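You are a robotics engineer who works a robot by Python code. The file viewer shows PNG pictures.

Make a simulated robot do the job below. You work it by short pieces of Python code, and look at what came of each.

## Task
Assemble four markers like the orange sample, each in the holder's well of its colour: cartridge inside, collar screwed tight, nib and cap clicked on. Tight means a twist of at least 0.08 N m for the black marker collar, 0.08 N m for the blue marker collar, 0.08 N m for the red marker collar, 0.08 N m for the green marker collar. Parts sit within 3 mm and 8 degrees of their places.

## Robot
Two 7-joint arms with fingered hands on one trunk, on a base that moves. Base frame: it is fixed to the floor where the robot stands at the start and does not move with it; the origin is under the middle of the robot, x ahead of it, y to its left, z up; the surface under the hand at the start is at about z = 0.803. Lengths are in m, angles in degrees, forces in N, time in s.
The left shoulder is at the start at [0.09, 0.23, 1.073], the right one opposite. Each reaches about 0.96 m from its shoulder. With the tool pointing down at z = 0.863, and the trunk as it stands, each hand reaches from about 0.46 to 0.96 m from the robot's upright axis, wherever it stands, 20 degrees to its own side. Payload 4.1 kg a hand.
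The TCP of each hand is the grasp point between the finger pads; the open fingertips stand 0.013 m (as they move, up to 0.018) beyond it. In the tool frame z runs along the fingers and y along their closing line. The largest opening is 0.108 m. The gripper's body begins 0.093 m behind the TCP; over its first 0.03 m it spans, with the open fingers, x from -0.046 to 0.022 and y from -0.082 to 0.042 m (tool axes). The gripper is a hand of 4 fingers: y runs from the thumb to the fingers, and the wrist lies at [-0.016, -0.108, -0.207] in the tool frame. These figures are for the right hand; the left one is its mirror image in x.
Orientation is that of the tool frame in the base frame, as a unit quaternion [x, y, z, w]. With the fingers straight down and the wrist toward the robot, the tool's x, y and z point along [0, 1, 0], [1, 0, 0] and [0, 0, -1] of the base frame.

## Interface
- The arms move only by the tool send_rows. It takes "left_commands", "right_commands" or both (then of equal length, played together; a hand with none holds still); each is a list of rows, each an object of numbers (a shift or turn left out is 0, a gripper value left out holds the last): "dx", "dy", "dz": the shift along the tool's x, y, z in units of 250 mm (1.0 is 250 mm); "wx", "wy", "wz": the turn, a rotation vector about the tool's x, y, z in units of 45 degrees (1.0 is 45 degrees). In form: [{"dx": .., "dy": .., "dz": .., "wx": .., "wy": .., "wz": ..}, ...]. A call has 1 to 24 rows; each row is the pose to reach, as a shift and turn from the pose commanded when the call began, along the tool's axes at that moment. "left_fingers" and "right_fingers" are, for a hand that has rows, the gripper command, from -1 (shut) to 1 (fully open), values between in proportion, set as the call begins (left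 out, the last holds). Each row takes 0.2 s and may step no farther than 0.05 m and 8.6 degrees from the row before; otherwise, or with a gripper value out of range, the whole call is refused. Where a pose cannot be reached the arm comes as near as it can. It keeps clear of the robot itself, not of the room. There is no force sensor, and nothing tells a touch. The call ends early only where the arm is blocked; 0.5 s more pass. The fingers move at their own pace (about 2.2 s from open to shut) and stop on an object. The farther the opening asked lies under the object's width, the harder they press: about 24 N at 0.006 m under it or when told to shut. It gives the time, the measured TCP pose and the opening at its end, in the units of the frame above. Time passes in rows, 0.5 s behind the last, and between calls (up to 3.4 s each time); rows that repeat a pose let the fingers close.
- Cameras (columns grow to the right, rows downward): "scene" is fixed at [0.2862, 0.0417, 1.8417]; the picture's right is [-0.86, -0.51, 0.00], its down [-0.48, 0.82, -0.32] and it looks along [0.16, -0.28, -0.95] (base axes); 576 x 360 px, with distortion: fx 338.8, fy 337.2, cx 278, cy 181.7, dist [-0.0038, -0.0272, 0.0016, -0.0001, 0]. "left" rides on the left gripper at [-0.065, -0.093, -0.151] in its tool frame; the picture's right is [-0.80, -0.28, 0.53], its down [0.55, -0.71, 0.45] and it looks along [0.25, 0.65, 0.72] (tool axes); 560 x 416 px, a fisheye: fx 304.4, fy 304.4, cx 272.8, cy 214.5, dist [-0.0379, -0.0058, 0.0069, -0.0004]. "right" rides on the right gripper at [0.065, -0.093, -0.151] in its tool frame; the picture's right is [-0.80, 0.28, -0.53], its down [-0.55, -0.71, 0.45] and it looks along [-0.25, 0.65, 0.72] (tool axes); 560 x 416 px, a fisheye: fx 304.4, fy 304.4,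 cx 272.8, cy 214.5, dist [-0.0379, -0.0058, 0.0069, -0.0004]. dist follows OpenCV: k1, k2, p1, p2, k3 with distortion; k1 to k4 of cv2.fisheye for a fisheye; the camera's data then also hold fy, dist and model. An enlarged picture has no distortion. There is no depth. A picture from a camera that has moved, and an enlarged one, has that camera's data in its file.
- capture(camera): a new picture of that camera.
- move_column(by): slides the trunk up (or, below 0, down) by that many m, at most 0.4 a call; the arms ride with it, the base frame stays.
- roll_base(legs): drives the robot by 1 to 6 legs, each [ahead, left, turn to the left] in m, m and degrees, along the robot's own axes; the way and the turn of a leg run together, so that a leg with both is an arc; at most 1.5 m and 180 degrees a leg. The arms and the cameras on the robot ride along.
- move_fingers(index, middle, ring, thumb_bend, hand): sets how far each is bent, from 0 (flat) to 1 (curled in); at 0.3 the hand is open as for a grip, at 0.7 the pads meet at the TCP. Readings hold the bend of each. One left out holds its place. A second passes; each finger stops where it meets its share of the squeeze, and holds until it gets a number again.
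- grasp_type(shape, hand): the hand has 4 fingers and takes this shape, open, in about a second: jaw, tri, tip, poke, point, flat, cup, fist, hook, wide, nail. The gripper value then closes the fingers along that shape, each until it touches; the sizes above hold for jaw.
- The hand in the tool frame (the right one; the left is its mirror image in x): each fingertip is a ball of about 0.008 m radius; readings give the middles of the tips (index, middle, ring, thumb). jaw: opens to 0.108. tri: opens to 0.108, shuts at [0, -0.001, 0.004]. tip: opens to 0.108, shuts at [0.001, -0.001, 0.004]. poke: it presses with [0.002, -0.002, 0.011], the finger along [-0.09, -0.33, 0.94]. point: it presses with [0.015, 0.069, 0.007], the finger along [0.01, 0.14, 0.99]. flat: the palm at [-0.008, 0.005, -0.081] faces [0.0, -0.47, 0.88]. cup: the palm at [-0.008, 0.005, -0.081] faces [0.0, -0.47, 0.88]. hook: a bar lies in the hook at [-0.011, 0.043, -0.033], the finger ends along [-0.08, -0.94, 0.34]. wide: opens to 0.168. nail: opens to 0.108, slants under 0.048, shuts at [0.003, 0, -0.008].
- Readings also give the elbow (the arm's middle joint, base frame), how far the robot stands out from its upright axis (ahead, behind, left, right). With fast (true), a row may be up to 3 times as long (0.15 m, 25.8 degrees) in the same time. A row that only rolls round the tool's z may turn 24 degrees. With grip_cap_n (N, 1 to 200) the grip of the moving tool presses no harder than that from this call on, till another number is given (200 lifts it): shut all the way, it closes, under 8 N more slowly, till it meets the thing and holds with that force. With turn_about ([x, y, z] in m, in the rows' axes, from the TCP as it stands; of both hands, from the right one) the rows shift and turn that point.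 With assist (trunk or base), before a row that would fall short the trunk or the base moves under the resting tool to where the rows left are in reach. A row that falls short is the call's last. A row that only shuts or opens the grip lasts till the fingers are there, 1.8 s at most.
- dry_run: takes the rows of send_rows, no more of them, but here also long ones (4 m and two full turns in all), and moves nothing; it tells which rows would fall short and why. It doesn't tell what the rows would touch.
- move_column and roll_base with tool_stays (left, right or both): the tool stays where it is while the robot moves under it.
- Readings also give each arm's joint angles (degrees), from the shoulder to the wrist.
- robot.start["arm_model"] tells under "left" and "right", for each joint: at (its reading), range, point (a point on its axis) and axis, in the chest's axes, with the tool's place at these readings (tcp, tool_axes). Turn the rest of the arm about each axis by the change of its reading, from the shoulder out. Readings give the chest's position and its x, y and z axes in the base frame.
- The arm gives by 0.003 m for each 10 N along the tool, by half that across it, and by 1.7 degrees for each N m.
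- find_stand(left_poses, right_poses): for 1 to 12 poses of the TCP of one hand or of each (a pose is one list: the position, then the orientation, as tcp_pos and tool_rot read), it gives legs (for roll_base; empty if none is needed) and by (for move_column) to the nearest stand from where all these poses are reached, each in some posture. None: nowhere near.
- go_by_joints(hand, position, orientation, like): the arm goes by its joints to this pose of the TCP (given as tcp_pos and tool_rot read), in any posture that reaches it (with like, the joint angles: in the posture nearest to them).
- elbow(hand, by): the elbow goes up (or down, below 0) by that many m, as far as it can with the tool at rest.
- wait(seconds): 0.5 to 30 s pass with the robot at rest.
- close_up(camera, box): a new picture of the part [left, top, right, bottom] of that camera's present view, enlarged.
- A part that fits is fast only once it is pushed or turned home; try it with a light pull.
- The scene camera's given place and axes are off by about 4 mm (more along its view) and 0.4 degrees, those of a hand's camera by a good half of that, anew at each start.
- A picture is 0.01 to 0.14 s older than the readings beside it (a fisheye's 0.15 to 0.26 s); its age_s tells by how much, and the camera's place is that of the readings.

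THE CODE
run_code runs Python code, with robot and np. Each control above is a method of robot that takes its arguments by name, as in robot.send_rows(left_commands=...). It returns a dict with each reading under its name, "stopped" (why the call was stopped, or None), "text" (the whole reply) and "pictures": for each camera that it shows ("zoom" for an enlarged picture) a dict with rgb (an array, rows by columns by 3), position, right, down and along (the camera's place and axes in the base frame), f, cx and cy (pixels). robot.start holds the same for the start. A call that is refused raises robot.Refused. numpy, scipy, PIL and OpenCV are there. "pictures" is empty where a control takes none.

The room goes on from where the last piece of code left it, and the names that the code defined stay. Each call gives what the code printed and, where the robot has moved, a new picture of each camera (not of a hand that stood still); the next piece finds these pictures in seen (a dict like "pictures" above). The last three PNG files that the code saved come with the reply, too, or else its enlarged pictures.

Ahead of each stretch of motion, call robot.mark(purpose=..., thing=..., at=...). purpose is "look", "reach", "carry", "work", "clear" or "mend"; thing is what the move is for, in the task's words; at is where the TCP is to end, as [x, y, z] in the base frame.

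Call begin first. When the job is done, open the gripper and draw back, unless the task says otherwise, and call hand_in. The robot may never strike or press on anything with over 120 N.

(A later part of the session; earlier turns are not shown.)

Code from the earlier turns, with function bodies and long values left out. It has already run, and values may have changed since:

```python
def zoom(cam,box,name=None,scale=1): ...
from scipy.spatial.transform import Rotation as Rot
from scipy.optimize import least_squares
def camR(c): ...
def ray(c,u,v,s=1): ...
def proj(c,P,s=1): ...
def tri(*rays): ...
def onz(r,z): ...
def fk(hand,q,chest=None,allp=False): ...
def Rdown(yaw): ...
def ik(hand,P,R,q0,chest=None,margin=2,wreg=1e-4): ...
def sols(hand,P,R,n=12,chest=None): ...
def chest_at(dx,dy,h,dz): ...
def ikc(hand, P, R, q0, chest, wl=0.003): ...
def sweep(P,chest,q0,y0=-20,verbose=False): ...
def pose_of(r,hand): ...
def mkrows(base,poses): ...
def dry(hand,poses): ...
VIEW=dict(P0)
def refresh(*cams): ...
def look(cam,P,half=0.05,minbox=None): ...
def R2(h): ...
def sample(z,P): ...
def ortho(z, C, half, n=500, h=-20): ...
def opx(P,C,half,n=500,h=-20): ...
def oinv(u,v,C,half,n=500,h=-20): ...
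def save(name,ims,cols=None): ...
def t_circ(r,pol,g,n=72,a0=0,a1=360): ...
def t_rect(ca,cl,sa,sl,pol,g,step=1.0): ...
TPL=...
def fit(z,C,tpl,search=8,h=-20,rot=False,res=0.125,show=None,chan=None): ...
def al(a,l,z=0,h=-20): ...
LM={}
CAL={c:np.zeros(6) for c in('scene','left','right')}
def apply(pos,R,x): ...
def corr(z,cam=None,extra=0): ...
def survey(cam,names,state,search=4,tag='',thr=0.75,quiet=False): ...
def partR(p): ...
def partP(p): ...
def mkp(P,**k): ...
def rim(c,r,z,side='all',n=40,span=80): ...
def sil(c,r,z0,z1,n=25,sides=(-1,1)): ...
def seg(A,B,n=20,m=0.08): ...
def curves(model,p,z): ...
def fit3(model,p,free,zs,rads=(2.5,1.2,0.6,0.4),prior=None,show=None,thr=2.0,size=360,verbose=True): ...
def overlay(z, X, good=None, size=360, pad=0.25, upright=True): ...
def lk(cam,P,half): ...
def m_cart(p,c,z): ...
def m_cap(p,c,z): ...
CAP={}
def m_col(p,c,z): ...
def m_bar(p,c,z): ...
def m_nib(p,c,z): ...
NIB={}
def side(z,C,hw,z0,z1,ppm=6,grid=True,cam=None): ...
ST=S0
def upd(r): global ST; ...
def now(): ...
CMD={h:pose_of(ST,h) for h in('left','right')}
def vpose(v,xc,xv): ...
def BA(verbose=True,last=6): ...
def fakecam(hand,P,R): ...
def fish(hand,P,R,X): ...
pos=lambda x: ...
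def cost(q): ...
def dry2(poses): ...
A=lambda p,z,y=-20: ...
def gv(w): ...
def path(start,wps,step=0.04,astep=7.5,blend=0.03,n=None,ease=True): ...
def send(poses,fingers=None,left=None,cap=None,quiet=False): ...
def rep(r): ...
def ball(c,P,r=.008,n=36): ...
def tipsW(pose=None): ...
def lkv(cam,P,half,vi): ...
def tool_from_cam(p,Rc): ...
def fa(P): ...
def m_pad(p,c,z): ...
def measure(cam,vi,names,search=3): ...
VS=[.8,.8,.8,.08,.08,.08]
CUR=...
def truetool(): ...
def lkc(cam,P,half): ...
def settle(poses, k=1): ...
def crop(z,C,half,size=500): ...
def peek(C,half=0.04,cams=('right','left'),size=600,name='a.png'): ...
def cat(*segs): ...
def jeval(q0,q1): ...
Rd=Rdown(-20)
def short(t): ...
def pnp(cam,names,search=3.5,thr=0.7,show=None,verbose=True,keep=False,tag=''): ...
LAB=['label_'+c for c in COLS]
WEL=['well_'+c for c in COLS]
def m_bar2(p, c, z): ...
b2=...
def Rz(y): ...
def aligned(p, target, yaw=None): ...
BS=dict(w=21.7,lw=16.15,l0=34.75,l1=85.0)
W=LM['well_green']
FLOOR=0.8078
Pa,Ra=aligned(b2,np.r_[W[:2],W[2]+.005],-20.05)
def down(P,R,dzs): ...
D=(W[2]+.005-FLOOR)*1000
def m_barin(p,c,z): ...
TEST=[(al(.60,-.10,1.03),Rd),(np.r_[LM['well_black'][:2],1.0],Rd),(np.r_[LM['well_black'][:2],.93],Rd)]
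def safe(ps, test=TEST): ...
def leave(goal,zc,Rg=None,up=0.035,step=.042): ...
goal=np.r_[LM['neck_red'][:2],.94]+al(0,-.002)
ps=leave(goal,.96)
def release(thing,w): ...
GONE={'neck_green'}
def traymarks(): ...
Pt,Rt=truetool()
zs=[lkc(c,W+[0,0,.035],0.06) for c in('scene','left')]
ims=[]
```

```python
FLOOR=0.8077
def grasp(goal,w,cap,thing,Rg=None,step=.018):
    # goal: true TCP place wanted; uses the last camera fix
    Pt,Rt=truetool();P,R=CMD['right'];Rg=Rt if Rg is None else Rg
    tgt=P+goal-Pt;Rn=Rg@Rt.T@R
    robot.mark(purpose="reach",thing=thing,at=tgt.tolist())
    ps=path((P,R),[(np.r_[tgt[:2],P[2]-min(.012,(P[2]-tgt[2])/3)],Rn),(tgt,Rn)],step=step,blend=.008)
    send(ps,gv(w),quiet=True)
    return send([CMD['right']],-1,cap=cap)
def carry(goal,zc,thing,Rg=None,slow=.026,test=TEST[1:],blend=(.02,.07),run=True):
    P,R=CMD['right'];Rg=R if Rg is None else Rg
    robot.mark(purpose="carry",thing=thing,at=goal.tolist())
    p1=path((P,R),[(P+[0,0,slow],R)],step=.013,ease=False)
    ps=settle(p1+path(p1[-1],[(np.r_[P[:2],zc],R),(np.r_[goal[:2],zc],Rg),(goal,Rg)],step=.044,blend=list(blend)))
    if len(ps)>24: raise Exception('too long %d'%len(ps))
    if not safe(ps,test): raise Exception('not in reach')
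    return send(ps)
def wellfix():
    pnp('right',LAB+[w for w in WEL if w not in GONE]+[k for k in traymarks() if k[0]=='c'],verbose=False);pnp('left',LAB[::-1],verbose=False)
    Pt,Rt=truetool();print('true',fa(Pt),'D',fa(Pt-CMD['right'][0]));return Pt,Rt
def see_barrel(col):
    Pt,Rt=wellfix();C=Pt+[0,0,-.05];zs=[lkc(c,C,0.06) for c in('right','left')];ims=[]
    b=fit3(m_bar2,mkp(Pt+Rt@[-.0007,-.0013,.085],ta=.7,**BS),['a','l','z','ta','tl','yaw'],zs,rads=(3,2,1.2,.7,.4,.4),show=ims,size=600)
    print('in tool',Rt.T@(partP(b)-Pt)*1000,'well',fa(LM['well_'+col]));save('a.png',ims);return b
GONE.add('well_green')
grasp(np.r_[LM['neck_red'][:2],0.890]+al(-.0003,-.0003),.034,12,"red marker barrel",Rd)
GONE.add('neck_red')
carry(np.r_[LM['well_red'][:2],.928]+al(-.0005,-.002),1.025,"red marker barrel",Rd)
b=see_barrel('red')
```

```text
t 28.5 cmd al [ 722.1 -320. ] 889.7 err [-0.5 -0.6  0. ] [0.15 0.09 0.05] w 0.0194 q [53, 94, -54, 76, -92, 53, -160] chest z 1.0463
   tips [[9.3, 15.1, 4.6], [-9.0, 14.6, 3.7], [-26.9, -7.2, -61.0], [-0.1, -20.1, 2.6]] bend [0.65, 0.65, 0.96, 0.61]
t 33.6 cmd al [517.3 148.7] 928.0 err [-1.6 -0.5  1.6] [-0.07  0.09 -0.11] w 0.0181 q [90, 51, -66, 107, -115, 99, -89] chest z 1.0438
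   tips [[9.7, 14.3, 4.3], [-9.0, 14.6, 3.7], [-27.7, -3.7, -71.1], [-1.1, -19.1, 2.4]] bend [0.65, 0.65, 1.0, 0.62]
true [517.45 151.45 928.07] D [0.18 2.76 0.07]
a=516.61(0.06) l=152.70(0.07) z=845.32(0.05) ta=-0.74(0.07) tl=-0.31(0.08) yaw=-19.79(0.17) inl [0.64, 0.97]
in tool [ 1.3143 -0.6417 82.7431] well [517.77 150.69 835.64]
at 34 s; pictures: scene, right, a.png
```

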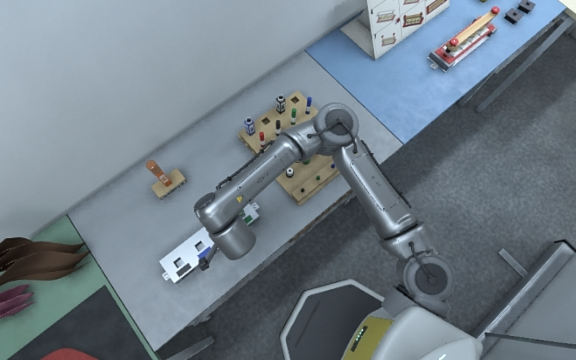

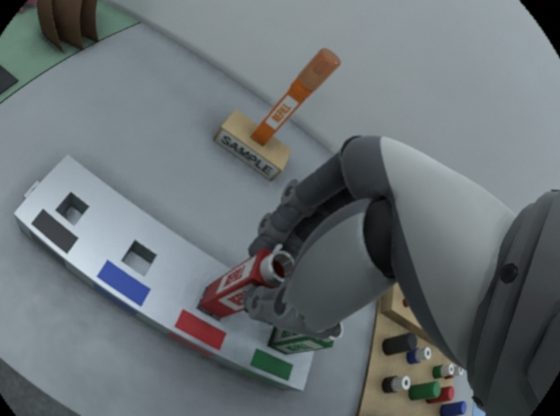

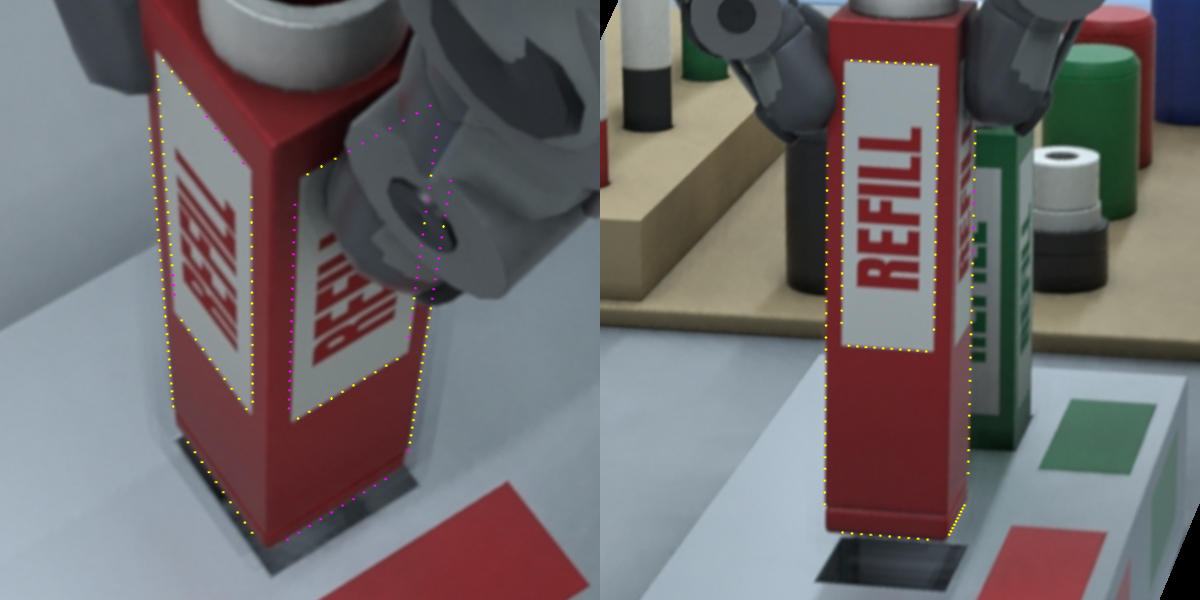

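```python
def put_barrel(col,b):
    W=LM['well_'+col]
    Pa,Ra=aligned(b,np.r_[W[:2],W[2]+.003],-20.05)
    robot.mark(purpose="carry",thing=col+" marker barrel",at=(Pa-[0,0,W[2]+.003-FLOOR]).tolist())
    send(settle(path(CMD['right'],[(Pa,Ra)],n=2)),quiet=True)
    b=see_barrel(col);e=fa(partP(b)-W)
    if min(b['inl'])<.5 or np.abs(e[:2]).max()>1.5: print('not going on',e);return b
    Pa,Ra=aligned(b,np.r_[W[:2],W[2]+.001],-20.05);D=(W[2]+.001-FLOOR)*1000
    send(down(Pa,Ra,[0,3,9,17,24,D-.5,D+.3]))
    Pt,Rt=wellfix();zs=[lkc(c,W+[0,0,.025],0.06) for c in('right','left')];ims=[]
    b=fit3(m_barin,mkp(np.r_[W[:2],FLOOR],**BS),['a','l','z','ta','tl','yaw'],zs,rads=(2,1.2,.7,.4))
    save('a.png',[crop(z,W+[0,0,.025],.055,500) for z in zs]);return b
b=put_barrel('red',b)
```

```text
true [519.2  149.06 920.63] D [-0.29  1.93 -0.67]
a=517.17(0.07) l=150.81(0.13) z=834.70(0.09) ta=0.60(0.09) tl=-1.38(0.11) yaw=-20.08(0.19) inl [0.34, 0.77]
in tool [ 2.1245 -0.8821 85.9427] well [517.77 150.69 835.64]
not going on [-0.6   0.12 -0.94]
at 35 s; pictures: scene, right, a.png
```

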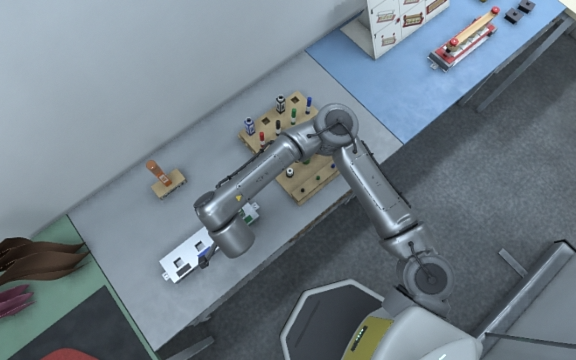

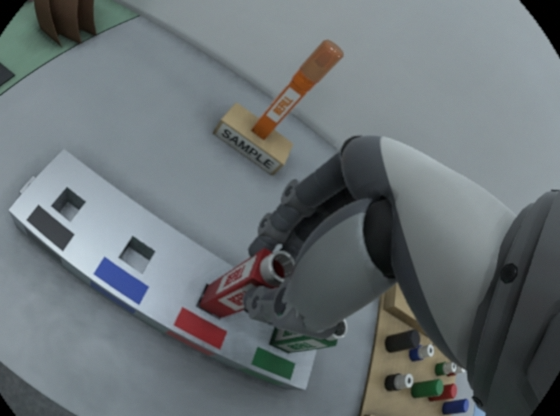

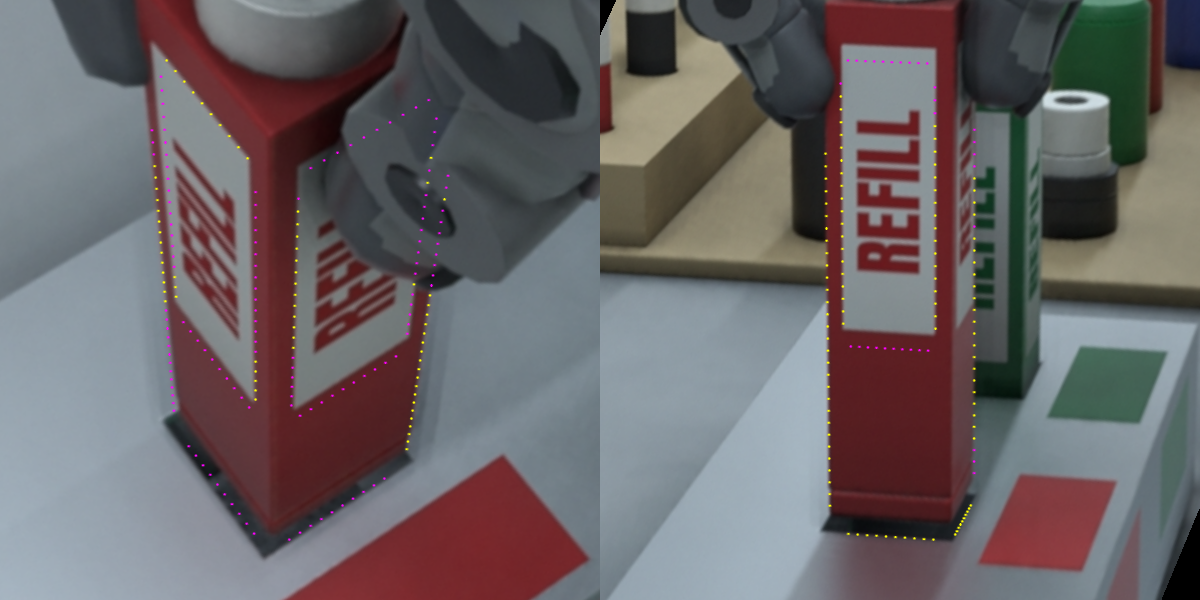

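```python
def p_from(P,R,**k):
    z=R[:,2];za=z[:2]@R2(-20);d=mkp(P,ta=np.degrees(np.arctan2(za[0],z[2])),tl=np.degrees(np.arctan2(za[1],z[2])),yaw=np.degrees(np.arctan2(R[1,0],R[0,0])));d.update(k);return d
HELD=None
def remember(p):
    global HELD
    Pt,Rt=truetool();HELD=(Rt.T@(partP(p)-Pt),Rt.T@partR(p));print('in tool',np.round(HELD[0]*1000,2))
def guess(**k):
    Pt,Rt=truetool();return p_from(Pt+Rt@HELD[0],Rt@HELD[1],**k)
UP=Rd.T@Rz(-20)
def see_barrel(col,rads=(2.5,2,1.2,.7,.4,.4)):
    Pt,Rt=wellfix();C=Pt+[0,0,-.05];zs=[lkc(c,C,0.06) for c in('right','left')];ims=[]
    b=fit3(m_bar2,guess(**BS),['a','l','z','ta','tl','yaw'],zs,rads=rads,show=ims,size=500)
    remember(b);print('off well',fa(partP(b)-LM['well_'+col]));save('a.png',ims);return b
HELD=(np.array([1.3,-.64,82.74])/1000,Rd.T@partR(dict(ta=-.74,tl=-.31,yaw=-19.8)))
b=see_barrel('red',(1.2,.7,.4,.4))
```

```text
true [519.2  149.06 920.63] D [-0.3   1.94 -0.67]
a=517.57(0.05) l=149.94(0.06) z=837.80(0.05) ta=0.06(0.07) tl=-0.16(0.06) yaw=-20.17(0.16) inl [0.67, 0.89]
in tool [ 1.25 -0.52 82.83]
off well [-0.19 -0.75  2.17]
at 35 s; pictures: a.png
```

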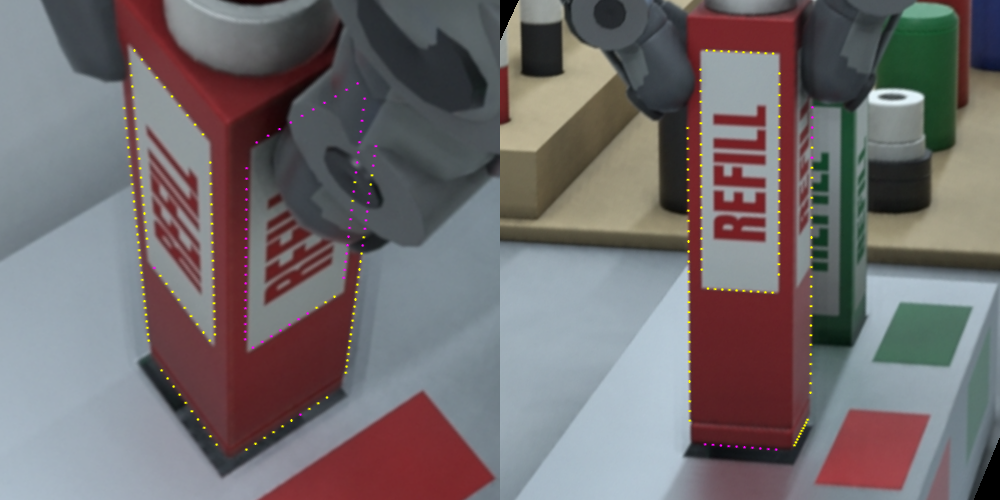

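```python
def sink_barrel(col,b):
    W=LM['well_'+col]
    Pa,Ra=aligned(b,np.r_[W[:2],W[2]+.001],-20.05);D=(W[2]+.001-FLOOR)*1000
    robot.mark(purpose="carry",thing=col+" marker barrel",at=(Pa-[0,0,D/1000]).tolist())
    send(down(Pa,Ra,[0,3,9,17,24,D-.5,D+.3]))
    Pt,Rt=wellfix();zs=[lkc(c,W+[0,0,.025],0.06) for c in('right','left')];ims=[]
    b=fit3(m_barin,guess(**BS),['a','l','z','ta','tl','yaw'],zs,rads=(2,1.2,.7,.4));remember(b)
    save('a.png',[crop(z,W+[0,0,.025],.055,400) for z in zs]);return b
b=sink_barrel('red',b)
```

```text
t 37.3 cmd al [519.6 148.1] 890.9 err [-0.9  0.3 -0.2] [ 0.34 -0.    0.03] w 0.0181 q [87, 50, -68, 108, -118, 96, -88] chest z 1.0438
   tips [[9.7, 14.3, 4.3], [-9.0, 14.6, 3.7], [-27.7, -3.7, -71.1], [-1.1, -19.1, 2.4]] bend [0.65, 0.65, 1.0, 0.62]
true [520.06 149.58 890.5 ] D [ 0.46  1.48 -0.41]
a=518.21(0.12) l=151.40(0.14) z=808.13(0.06) ta=0.23(0.12) tl=-0.76(0.13) yaw=-20.18(0.14) inl [0.61, 0.97]
in tool [ 2.15 -0.81 82.37]
at 37 s; pictures: scene, right, a.png
```

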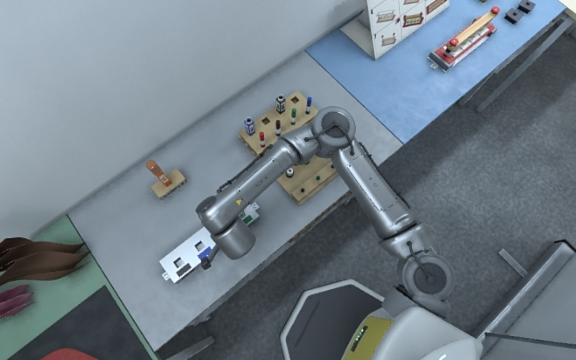

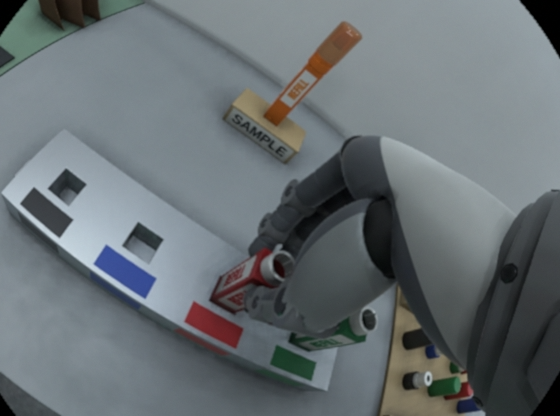

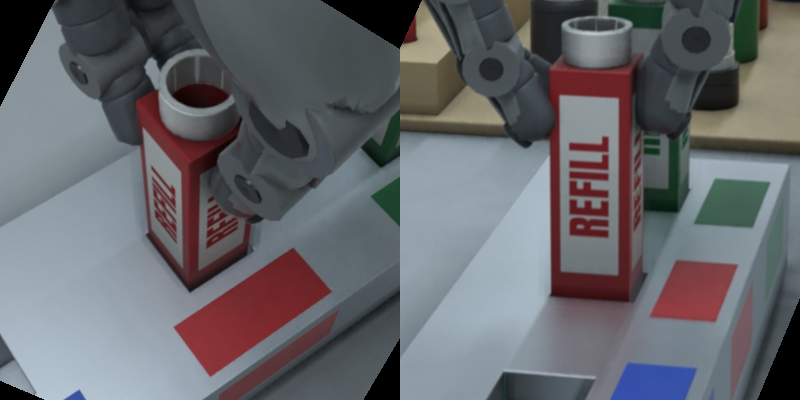

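```python
def goto_pick(goal,zc,thing,zg,Rg=None,fingers=None):
    Rg=Rd if Rg is None else Rg
    ps=leave(goal,zc,Rg)[1:]
    if not safe(ps,[(np.r_[goal[:2],zg],Rg),(np.r_[goal[:2],1.0],Rg)]+TEST): raise Exception('not in reach')
    robot.mark(purpose="reach",thing=thing,at=[goal[0],goal[1],zg])
    return send(ps,fingers)
def fetch_barrel(col):
    N=LM['neck_'+col]
    goto_pick(np.r_[N[:2],.94]+al(-.0005,-.0015),.96,col+" marker barrel",.89)
    n=pnp('right',traymarks());Pt,Rt=truetool();print('D',fa(Pt-CMD['right'][0]))
    assert n>=1
    r=grasp(np.r_[N[:2],0.890]+al(-.0003,-.0003),.034,12,col+" marker barrel",Rd)
    assert .014<r['right_grip_width']<.023
    GONE.add('neck_'+col);GONE.add('well_'+col)
    carry(np.r_[LM['well_'+col][:2],.924]+al(0,-.0025),1.025,col+" marker barrel",Rd)
    global HELD
    HELD=(np.array([.3,-.7,82.8])/1000,UP)
    return see_barrel(col)
release("red marker barrel",.042);GONE.add('well_red')
b=fetch_barrel('blue')
```

```text
t 42.3 cmd al [ 722.3 -125.5] 940.0 err [ 0.3 -0.8  0.6] [-0.16  0.03  0.05] w 0.0415 q [76, 80, -62, 84, -107, 71, -136] chest z 1.0438
   tips [[8.5, 28.2, 5.3], [-9.0, 29.6, 3.7], [-27.1, -7.3, -60.6], [-1.5, -30.6, 2.5]] bend [0.55, 0.54, 0.95, 0.54]
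pnp right ['neck_blue', 'neck_black'] [ 0.95 -1.5  -0.46  0.05 -0.03 -0.02] res [0.05 0.04]
D [ 1.5  -0.24 -1.06]
t 44.7 cmd al [ 721.  -124.1] 891.1 err [ 0.4  0.7 -0.6] [-0.27 -0.04  0.05] w 0.0197 q [72, 79, -63, 86, -110, 67, -133] chest z 1.0438
   tips [[8.5, 14.2, 5.0], [-10.5, 15.1, 3.5], [-27.2, -8.1, -59.8], [-0.5, -20.7, 3.6]] bend [0.64, 0.64, 0.95, 0.6]
t 49.8 cmd al [517.7 223.2] 924.0 err [-0.2  0.4 -1.4] [0.03 0.16 0.05] w 0.0167 q [94, 41, -69, 97, -116, 98, -88] chest z 1.0452
   tips [[10.1, 14.8, 3.9], [-10.4, 14.1, 4.1], [-27.7, -3.9, -71.4], [-1.3, -19.0, 3.0]] bend [0.65, 0.66, 1.0, 0.61]
true [517.74 225.49 923.47] D [ 0.02  2.28 -0.53]
a=515.63(0.05) l=224.56(0.07) z=838.37(0.05) ta=0.28(0.06) tl=0.23(0.06) yaw=-21.10(0.16) inl [0.61, 0.89]
in tool [-1.04 -2.02 85.1 ]
off well [-2.09 -1.15  2.73]
at 50 s; pictures: scene, right, a.png
```

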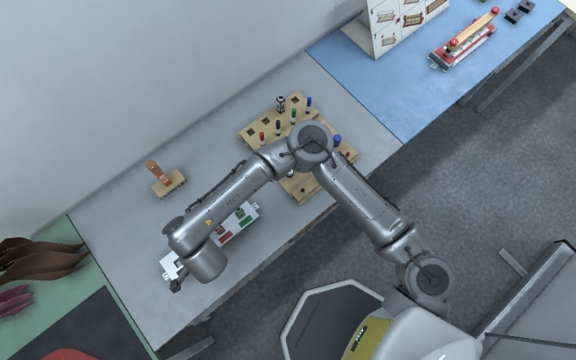

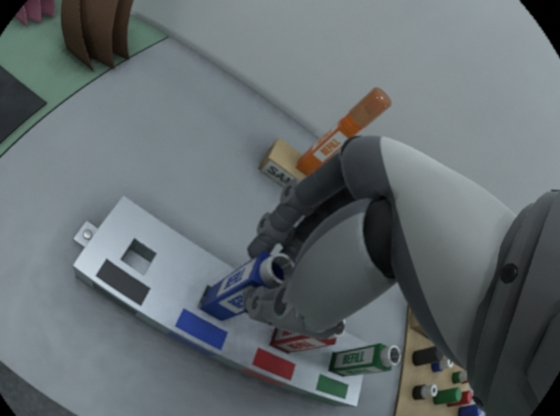

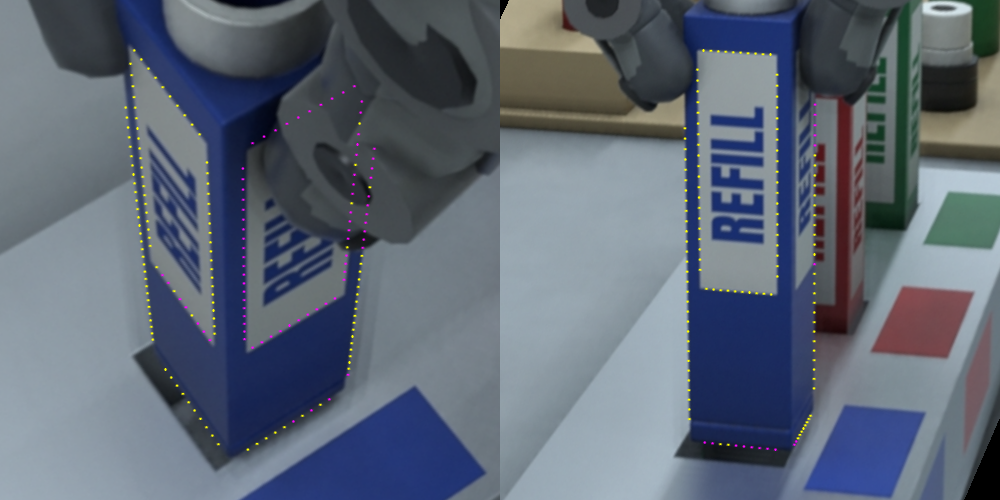

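```python
def put_barrel(col,b):
    W=LM['well_'+col]
    if np.abs(fa(partP(b)-W)[:2]).max()>.8:
        Pa,Ra=aligned(b,np.r_[W[:2],W[2]+.002],-20.05)
        robot.mark(purpose="carry",thing=col+" marker barrel",at=(Pa-[0,0,W[2]+.002-FLOOR]).tolist())
        send(settle(path(CMD['right'],[(Pa,Ra)],n=1)),quiet=True)
        b=see_barrel(col,(1.2,.7,.4,.4));e=fa(partP(b)-W)
        if min(b['inl'])<.5 or np.abs(e[:2]).max()>1.5: print('not going on',e);return b
    return sink_barrel(col,b)
b=put_barrel('blue',b)
```

```text
true [520.18 225.71 923.11] D [ 0.8   1.66 -0.17]
a=518.44(0.05) l=225.13(0.07) z=838.31(0.05) ta=-0.02(0.06) tl=0.01(0.06) yaw=-20.03(0.16) inl [0.62, 0.88]
in tool [-1.09 -1.96 84.79]
off well [ 0.72 -0.59  2.67]
t 52.6 cmd al [518.7 224.6] 892.4 err [-0.4  0.   1.2] [ 0.06  0.05 -0.09] w 0.0167 q [92, 40, -71, 98, -119, 95, -87] chest z 1.0452
   tips [[9.4, 14.6, 4.3], [-10.4, 14.1, 4.1], [-27.7, -3.9, -71.4], [-1.3, -19.0, 3.0]] bend [0.65, 0.66, 1.0, 0.61]
true [519.11 226.49 892.77] D [0.43 1.86 0.4 ]
a=517.12(0.13) l=225.52(0.12) z=808.06(0.06) ta=-0.00(0.12) tl=0.27(0.11) yaw=-20.73(0.15) inl [0.62, 0.92]
in tool [-1.48 -2.21 84.7 ]
at 53 s; pictures: scene, right, a.png
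```

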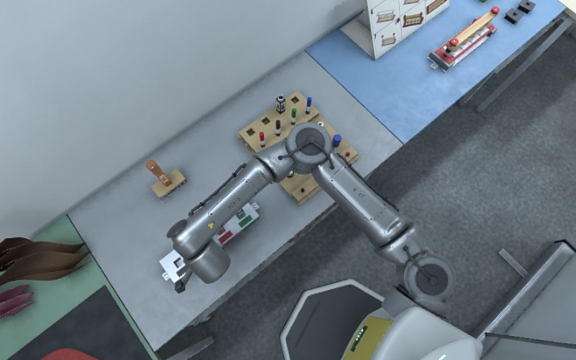

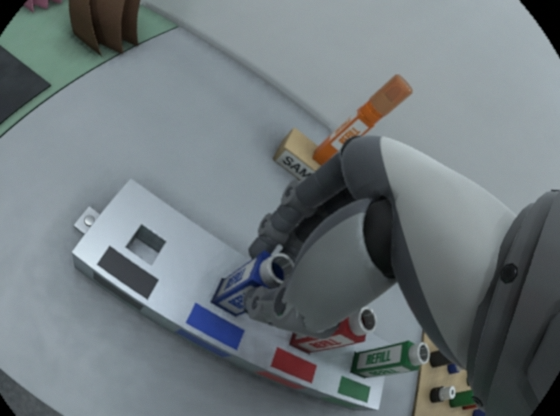

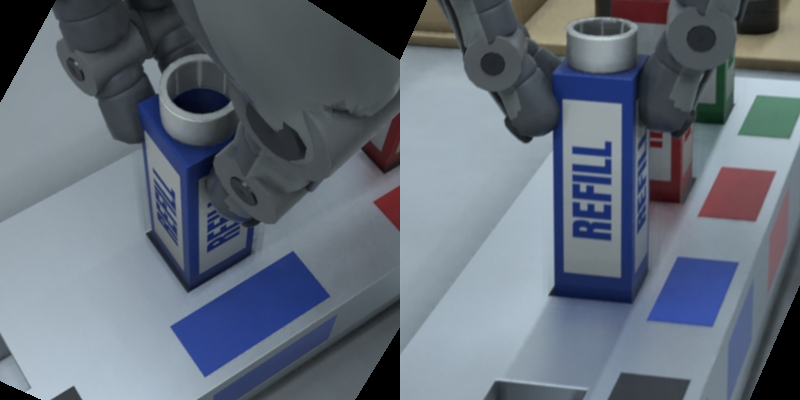

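```python
SH=al(-.00015,-.0001,-.00035)
def m_cart(p,c,z): return [sil(c,p['r'],-p['band']-6,p['top']-4,30),rim(c,p['r']+.05,0,'front',25),rim(c,p['r']+.05,-p['band'],'front',25)]
SHAPE=dict(cart=(m_cart,dict(r=6.96,band=28.37,top=40.3),-.0,.045),cap=(m_cap,dict(r=13.67,H=44.7),.022,.036),nib=(m_nib,dict(r=5.94),.005,.02))
for c,l in dict(red=-124,black=-189,green=-254,blue=-319).items(): LM['cart_'+c]=al(.6579,l/1000,.8745)+SH
for c,p in CAP.items(): LM['cap_'+c]=partP(dict(p,z=806.35))+SH
for c,p in NIB.items(): LM['nib_'+c]=partP(dict(p,z=818.6))+SH
def traymarks(kinds=('neck','collar','cart','cap','nib')):
    ks=[k for k in LM if k.split('_')[0] in kinds and k not in GONE]
    return sorted(ks,key=lambda k:(k.split('_')[0] not in('neck','collar'),np.linalg.norm(LM[k]-CMD['right'][0])))
def pnp(cam,names,search=3.5,thr=0.7,show=None,verbose=True,keep=False,tag='',nmax=9):
    refresh(cam);c=VIEW[cam]
    v=dict(cam=cam,pos=np.array(c['position']),R=camR(c),tcp=pose_of(ST,cam),tag=tag);obs=[]
    x=np.zeros(6);CUR[cam]=vpose(v,CAL[cam],x)
    def solve():
        def f(x):
            p,R=vpose(v,CAL[cam],x);e=np.concatenate([np.cross((LM[n]-p)@R,d)*1000/(.15 if n.split('_')[0] in SHAPE else .08) for n,d in obs])
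            return np.r_[np.sign(e)*np.sqrt(8*(np.sqrt(1+e*e/4)-1)),x/np.array(VS)]
        s=least_squares(f,np.zeros(6));p,R=vpose(v,CAL[cam],s.x)
        return s.x,[np.linalg.norm(np.cross((LM[n]-p)@R,d))*1000 for n,d in obs]
    e=[]
    for n in names:
        if len(obs)>=nmax: break
        P=LM[n];kind=n.split('_')[0];X=(P-c['position'])@camR(c)
        if X[2]<0.5*np.linalg.norm(X): continue
        uv=proj(c,P)[0]
        if not(5<uv[0]<555 and 5<uv[1]<411): continue
        if kind in SHAPE:
            m,sh,dz,half=SHAPE[kind];z=lkc(cam,P+[0,0,dz],half)
            q=fit3(m,mkp(P,**sh),['a','l'],[z],rads=(2.5,1.5,.7,.4) if len(obs)<2 else (1,.6,.4),verbose=False,show=show,size=240)
            good=q['inl'][0]>thr;Q=partP(q)
        else:
            z=lkc(cam,P,0.036 if kind=='label' else 0.025)
            r=fit(z,P,TPL[kind],(search*2 if cam=='left' else search) if len(obs)<2 else 2,rot=kind in('well','label'),show=show)
            good=r['inl']>thr and np.abs(r['dr']).max()<0.7;Q=r['P']
        if good:
            d=(Q-z['position'])@camR(z);obs.append((n,d/np.linalg.norm(d)));x,e=solve();CUR[cam]=vpose(v,CAL[cam],x)
    if verbose: print('pnp',cam,[n for n,d in obs],np.round(x,2),'res',np.round(e,2))
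    return len(obs)
def wellfix():
    a=pnp('right',LAB+[w for w in WEL if w not in GONE]+traymarks(('collar',)),verbose=False);b=pnp('left',LAB[::-1],verbose=False)
    Pt,Rt=truetool();print('marks',a,b,'true',fa(Pt),'D',fa(Pt-CMD['right'][0]));return Pt,Rt
release("blue marker barrel",.042)
def fetch_barrel(col):
    N=LM['neck_'+col]
    goto_pick(np.r_[N[:2],.94]+al(-.0005,-.0005),.96,col+" marker barrel",.89)
    n=pnp('right',traymarks());Pt,Rt=truetool();print('D',fa(Pt-CMD['right'][0]))
    assert n>=1
    r=grasp(np.r_[N[:2],0.890]+al(-.0003,-.0003),.034,12,col+" marker barrel",Rd)
    assert .014<r['right_grip_width']<.023
    GONE.add('neck_'+col);GONE.add('well_'+col)
    carry(np.r_[LM['well_'+col][:2],.926]+al(0.001,-.002),1.03,col+" marker barrel",Rd,blend=(.02,.05))
    global HELD
    HELD=(np.array([0,-1.2,83.7])/1000,UP)
    return see_barrel(col)
b=fetch_barrel('black')
```

```text
t 58.4 cmd al [ 722.4 -254.5] 940.0 err [-0.8 -0.2  1. ] [ 0.07 -0.09  0.3 ] w 0.0415 q [69, 92, -62, 80, -96, 62, -152] chest z 1.0446
   tips [[8.3, 29.5, 5.5], [-10.0, 28.1, 5.5], [-26.7, -8.2, -59.3], [-2.2, -28.8, 3.3]] bend [0.54, 0.54, 0.95, 0.54]
pnp right ['neck_black', 'collar_blue', 'cart_green', 'cart_blue', 'cart_black', 'cart_red'] [-1.36 -1.08 -0.05 -0.08  0.02  0.02] res [0.1  0.05 0.11 0.2  0.21 0.09]
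D [0.3  0.17 0.66]
t 60.9 cmd al [ 722.3 -254.4] 889.3 err [-0.4 -0.2  1.6] [ 0.12 -0.18  0.01] w 0.0192 q [64, 91, -63, 81, -98, 56, -149] chest z 1.0446
   tips [[8.4, 14.7, 3.9], [-9.9, 14.1, 4.7], [-27.0, -8.6, -61.5], [-0.7, -19.2, 2.9]] bend [0.64, 0.64, 0.96, 0.62]
t 66.9 cmd al [518.7 298.7] 926.0 err [0.2 0.4 1. ] [ 0.07 -0.09  0.21] w 0.018 q [98, 30, -71, 84, -116, 96, -90] chest z 1.0435
   tips [[8.4, 14.7, 3.9], [-9.9, 14.1, 4.7], [-26.5, -4.1, -71.4], [-1.0, -18.3, 3.3]] bend [0.65, 0.65, 1.0, 0.62]
marks 6 4 true [518.9  301.27 926.49] D [0.24 2.53 0.49]
a=518.05(0.05) l=300.75(0.08) z=842.62(0.06) ta=-0.28(0.07) tl=-0.22(0.07) yaw=-20.06(0.19) inl [0.56, 0.89]
in tool [-0.69 -0.99 83.87]
off well [0.4  0.01 6.98]
at 67 s; pictures: scene, right, a.png
```

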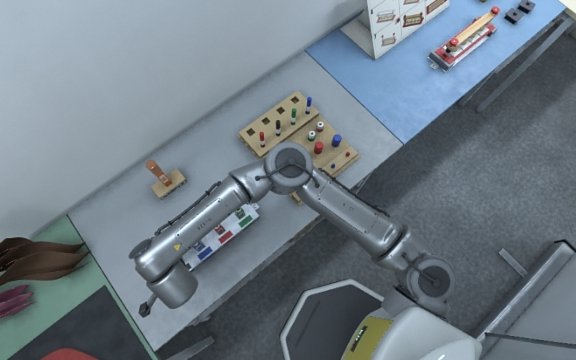

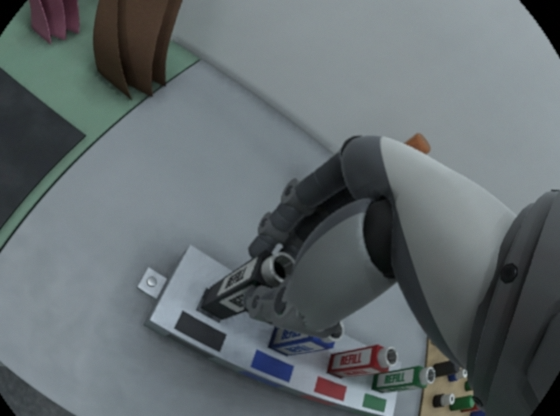

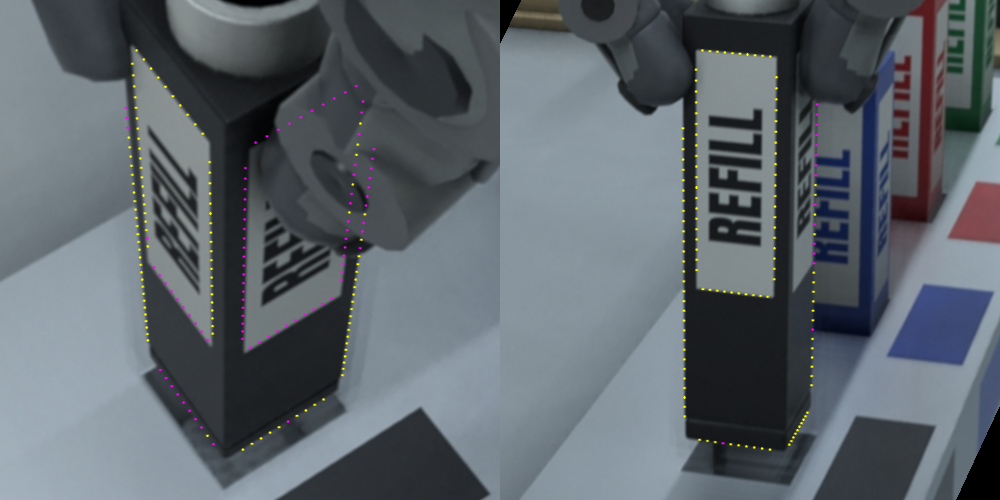

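```python
def sink_barrel(col,b):
    W=LM['well_'+col]
    Pa,Ra=aligned(b,np.r_[W[:2],W[2]+.002],-20.05);D=(W[2]+.002-FLOOR)*1000
    robot.mark(purpose="carry",thing=col+" marker barrel",at=(Pa-[0,0,D/1000]).tolist())
    send(down(Pa,Ra,[-1.5,1,4,10,18,25,D-.5,D+.3]))
    Pt,Rt=wellfix();zs=[lkc(c,W+[0,0,.025],0.06) for c in('right','left')];ims=[]
    b=fit3(m_barin,guess(**BS),['a','l','z','ta','tl','yaw'],zs,rads=(2,1.2,.7,.4));remember(b)
    save('a.png',[crop(z,W+[0,0,.025],.055,400) for z in zs]);return b
b=sink_barrel('black',b)
```

```text
t 69.0 cmd al [518.7 299.1] 890.8 err [ 0.7 -0.6  3.2] [-0.18 -0.13  0.2 ] w 0.0173 q [96, 30, -73, 84, -118, 94, -88] chest z 1.0428
   tips [[8.9, 12.6, 3.8], [-9.2, 12.9, 2.5], [-26.5, -4.1, -71.4], [-0.5, -15.6, 2.2]] bend [0.67, 0.67, 1.0, 0.63]
marks 5 4 true [518.68 300.9  894.96] D [0.   1.84 4.19]
a=514.20(0.17) l=301.16(0.22) z=810.14(0.15) ta=2.69(0.17) tl=-1.65(0.19) yaw=-20.47(0.24) inl [0.22, 0.56]
in tool [ 0.65 -4.34 84.83]
at 69 s; pictures: scene, right, a.png
```

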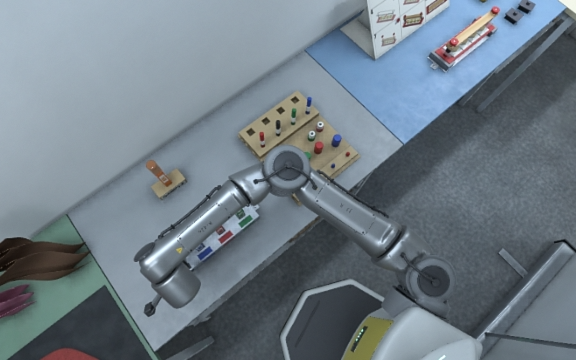

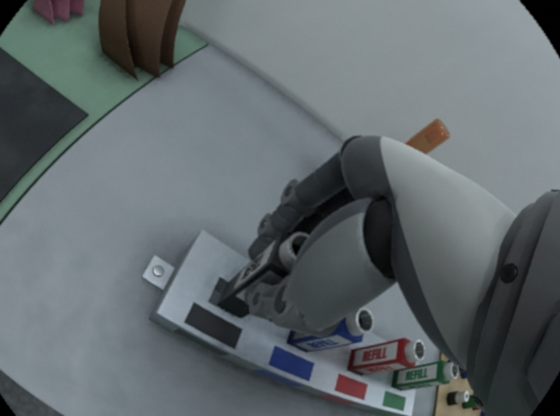

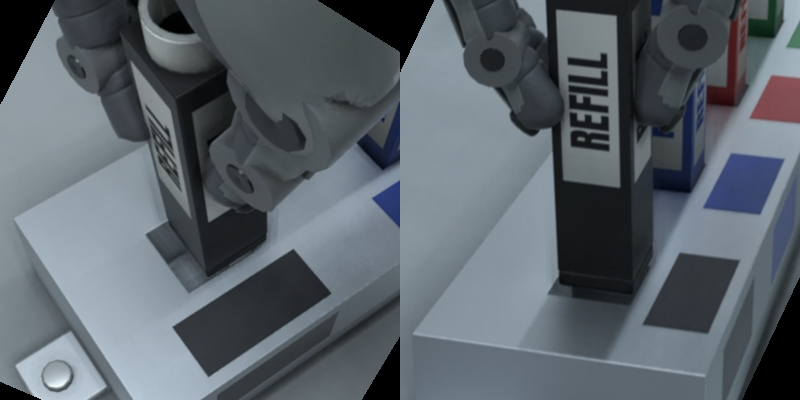

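```python
W=LM['well_black'];zs=[lkc(c,W+[0,0,.04],0.065) for c in('right','left')]
best=None
for da in(-2,-4):
  for dl in(-2,-6,-10):
    q=fit3(m_bar2,mkp(W+al(da/1e3,dl/1e3,0),ta=2,tl=3,**BS),['a','l','z','ta','tl','yaw'],zs,rads=(3,2,1.2,.7,.4,.4))
    if best is None or sum(q['inl'])>sum(best['inl']): best=q
ims=[];b=fit3(m_bar2,best,['a','l','z','ta','tl','yaw'],zs,rads=(.7,.4),show=ims,size=700);save('a.png',ims);print(fa(partP(b)-W))
```

```text
a=517.48(0.06) l=294.16(0.07) z=835.50(0.07) ta=0.01(0.07) tl=5.65(0.06) yaw=-21.39(0.19) inl [0.54, 0.74]
a=517.48(0.06) l=294.16(0.07) z=835.50(0.07) ta=-0.00(0.07) tl=5.65(0.06) yaw=-21.38(0.19) inl [0.55, 0.75]
a=518.81(0.09) l=289.12(0.14) z=832.61(0.08) ta=0.45(0.10) tl=5.04(0.12) yaw=-20.81(0.23) inl [0.26, 0.46]
a=517.48(0.06) l=294.16(0.07) z=835.50(0.07) ta=0.01(0.07) tl=5.65(0.06) yaw=-21.38(0.19) inl [0.56, 0.73]
a=516.92(0.10) l=293.72(0.14) z=834.42(0.11) ta=-0.88(0.14) tl=4.33(0.13) yaw=-14.19(0.35) inl [0.18, 0.3]
a=518.13(0.09) l=289.23(0.13) z=832.05(0.10) ta=-1.98(0.11) tl=3.74(0.13) yaw=-21.29(0.32) inl [0.18, 0.29]
a=517.47(0.06) l=294.15(0.07) z=835.49(0.07) ta=0.00(0.08) tl=5.66(0.06) yaw=-21.43(0.19) inl [0.53, 0.76]
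[-0.19 -6.59 -0.15]
at 69 s; pictures: a.png
```

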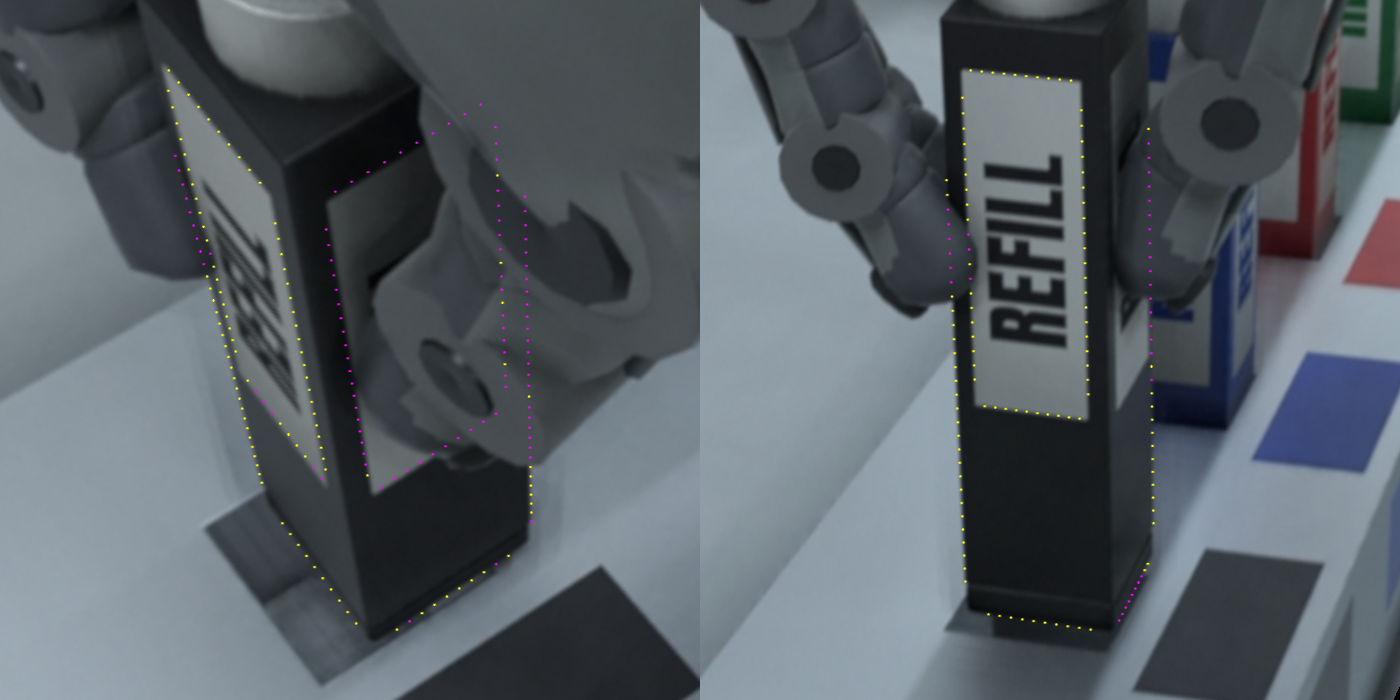

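```python
remember(b)
robot.mark(purpose="mend",thing="black marker barrel",at=(CMD['right'][0]+[0,0,.011]).tolist())
P,R=CMD['right'];r=send(settle(path((P,R),[(P+[0,0,.011],R)],n=2)))
def m_bar2(p,c,z):
    w=p['w']/2;k=p['lw']/2;o=[]
    cs=[(w,w),(-w,w),(-w,-w),(w,-w)];vis=[c[1]>w+8,c[0]<-w-8,c[1]<-w-8,c[0]>w+8];low=z.get('low',5)
    for i in range(4):
        A,B=np.array(cs[i]),np.array(cs[(i+1)%4]);M=(A+B)/2;u=(B-A)/(2*w)
        if vis[i]:
            if low<10: o.append(seg([*(A-M/w*p['ci']),0],[*(B-M/w*p['ci']),0],10,.15))
            cosv=abs(c[:2]@M)/np.linalg.norm(c[:2])/w
            if cosv>.4:
                M2=M*(1+p['lo']/w);a,b=M2-u*k,M2+u*k
                o+=[seg([*a,p['l0']],[*a,p['l1']],20),seg([*b,p['l0']],[*b,p['l1']],20),seg([*a,p['l0']],[*b,p['l0']],10),seg([*a,p['l1']],[*b,p['l1']],10)]
        if vis[i]!=vis[i-1]: o.append(seg([*A,low],[*A,70],30,.02))
    return o
BS.update(lo=0.3,ci=0.1)
Pt,Rt=wellfix();zs=[lkc(c,Pt+[0,0,-.025],0.06) for c in('right','left')];ims=[]
b=fit3(m_bar2,guess(**BS),['a','l','z','ta','tl','yaw'],zs,rads=(3,2,1.2,.7,.4))
b=fit3(m_bar2,b,['a','l','z','ta','tl','yaw','lo','lw','l0','l1','w'],zs,rads=(.8,.6,.4,.4),show=ims,size=700)
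save('a.png',ims);remember(b);print(fa(partP(b)-W))
```

```text
in tool [-6.48 -1.13 59.5 ]
t 70.1 cmd al [518.7 299.1] 901.8 err [ 2.2 -0.8 -0.8] [-0.22  0.12  0.04] w 0.0163 q [96, 30, -73, 84, -117, 94, -89] chest z 1.0418
   tips [[8.9, 12.6, 3.8], [-10.4, 12.5, 4.1], [-26.5, -4.1, -71.4], [-0.1, -15.8, 2.8]] bend [0.67, 0.67, 1.0, 0.63]
marks 5 4 true [519.95 299.88 901.11] D [ 1.26  0.82 -0.67]
a=517.77(0.05) l=294.16(0.06) z=840.52(0.06) ta=0.91(0.07) tl=4.22(0.06) yaw=-21.83(0.15) inl [0.64, 0.73]
a=517.71(0.06) l=294.24(0.07) z=840.82(0.12) ta=0.97(0.07) tl=4.12(0.08) yaw=-21.89(0.16) lo=0.39(0.05) lw=16.19(0.07) l0=34.37(0.15) l1=84.72(0.16) w=21.70(0.05) inl [0.66, 0.8]
in tool [-5.23 -1.99 60.34]
[ 0.05 -6.51  5.18]
at 70 s; pictures: scene, right, a.png
```

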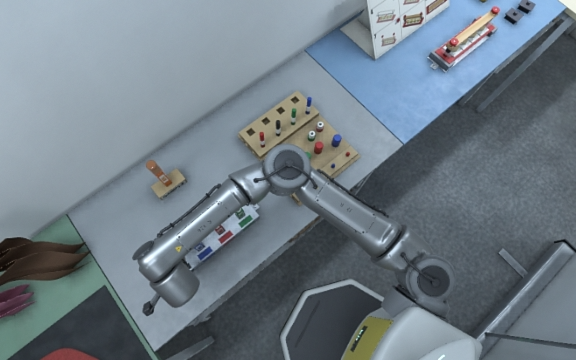

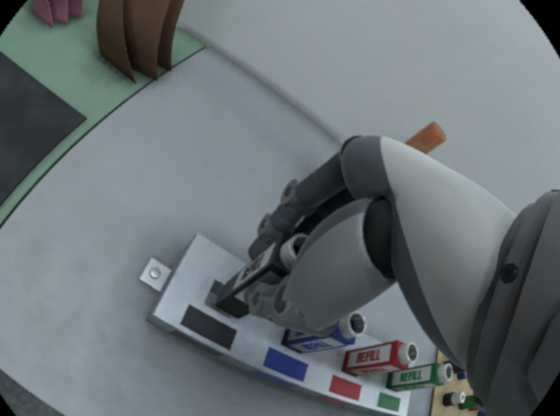

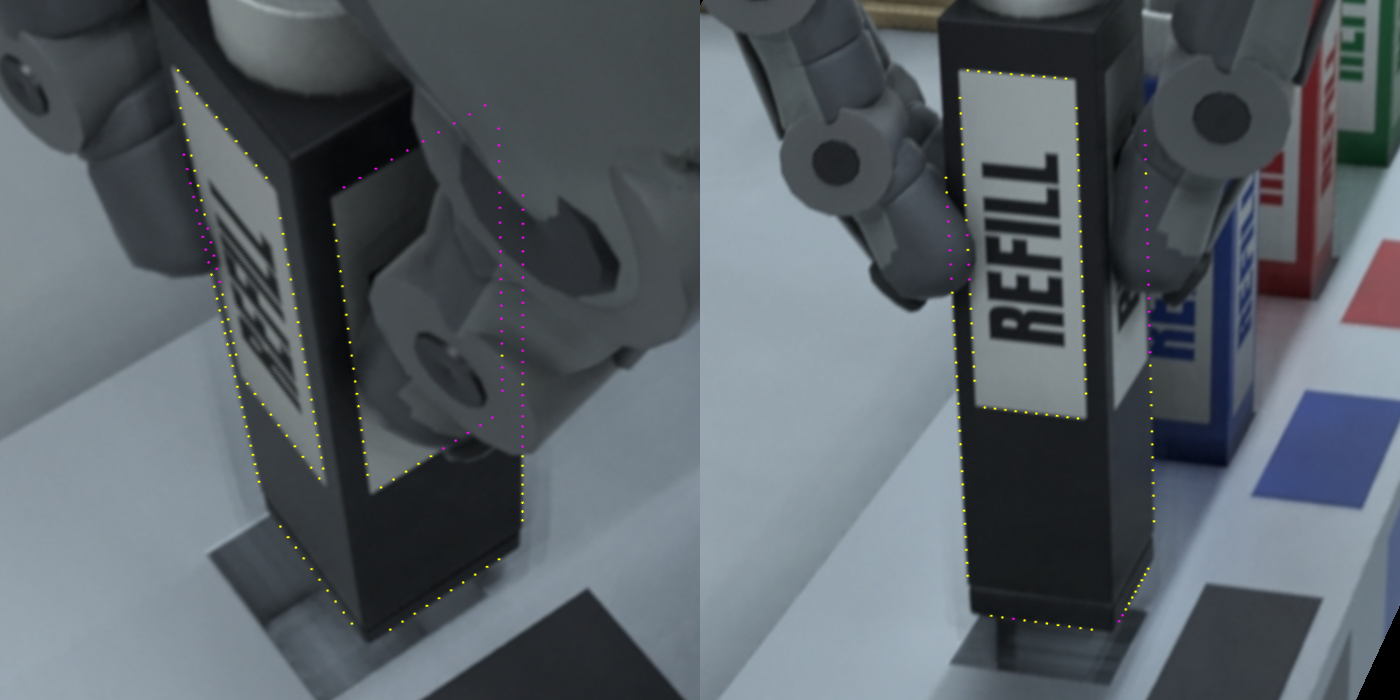

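```python
BS=dict(w=21.7,lw=16.19,l0=34.5,l1=84.8,lo=.39,ci=.1)
def see_barrel(col,rads=(1.5,1.2,.7,.4,.4),low=5):
    Pt,Rt=wellfix();g=guess(**BS);C=partP(g)+[0,0,.04];zs=[dict(lkc(c,C,0.06),low=low) for c in('right','left')];ims=[]
    b=fit3(m_bar2,g,['a','l','z','ta','tl','yaw'],zs,rads=rads,show=ims,size=450)
    remember(b);print('off well',fa(partP(b)-LM['well_'+col]));save('a.png',ims);return b
Pa,Ra=aligned(b,np.r_[W[:2],W[2]+.002],-20.05)
Pm,Rm=aligned(b,np.r_[W[:2],W[2]+.005],-20.05)
robot.mark(purpose="mend",thing="black marker barrel",at=Pa.tolist())
send(settle(path(CMD['right'],[(Pm,Rm)],n=2)+[(Pa,Ra)]),quiet=True)
b=see_barrel('black')
```

```text
marks 4 4 true [518.29 301.88 898.82] D [ 0.72  0.61 -0.05]
a=516.50(0.06) l=300.74(0.07) z=838.35(0.05) ta=0.37(0.07) tl=-0.08(0.07) yaw=-20.28(0.15) inl [0.64, 0.76]
in tool [-5.1  -2.44 60.25]
off well [-1.16 -0.    2.71]
at 71 s; pictures: scene, right, a.png
```

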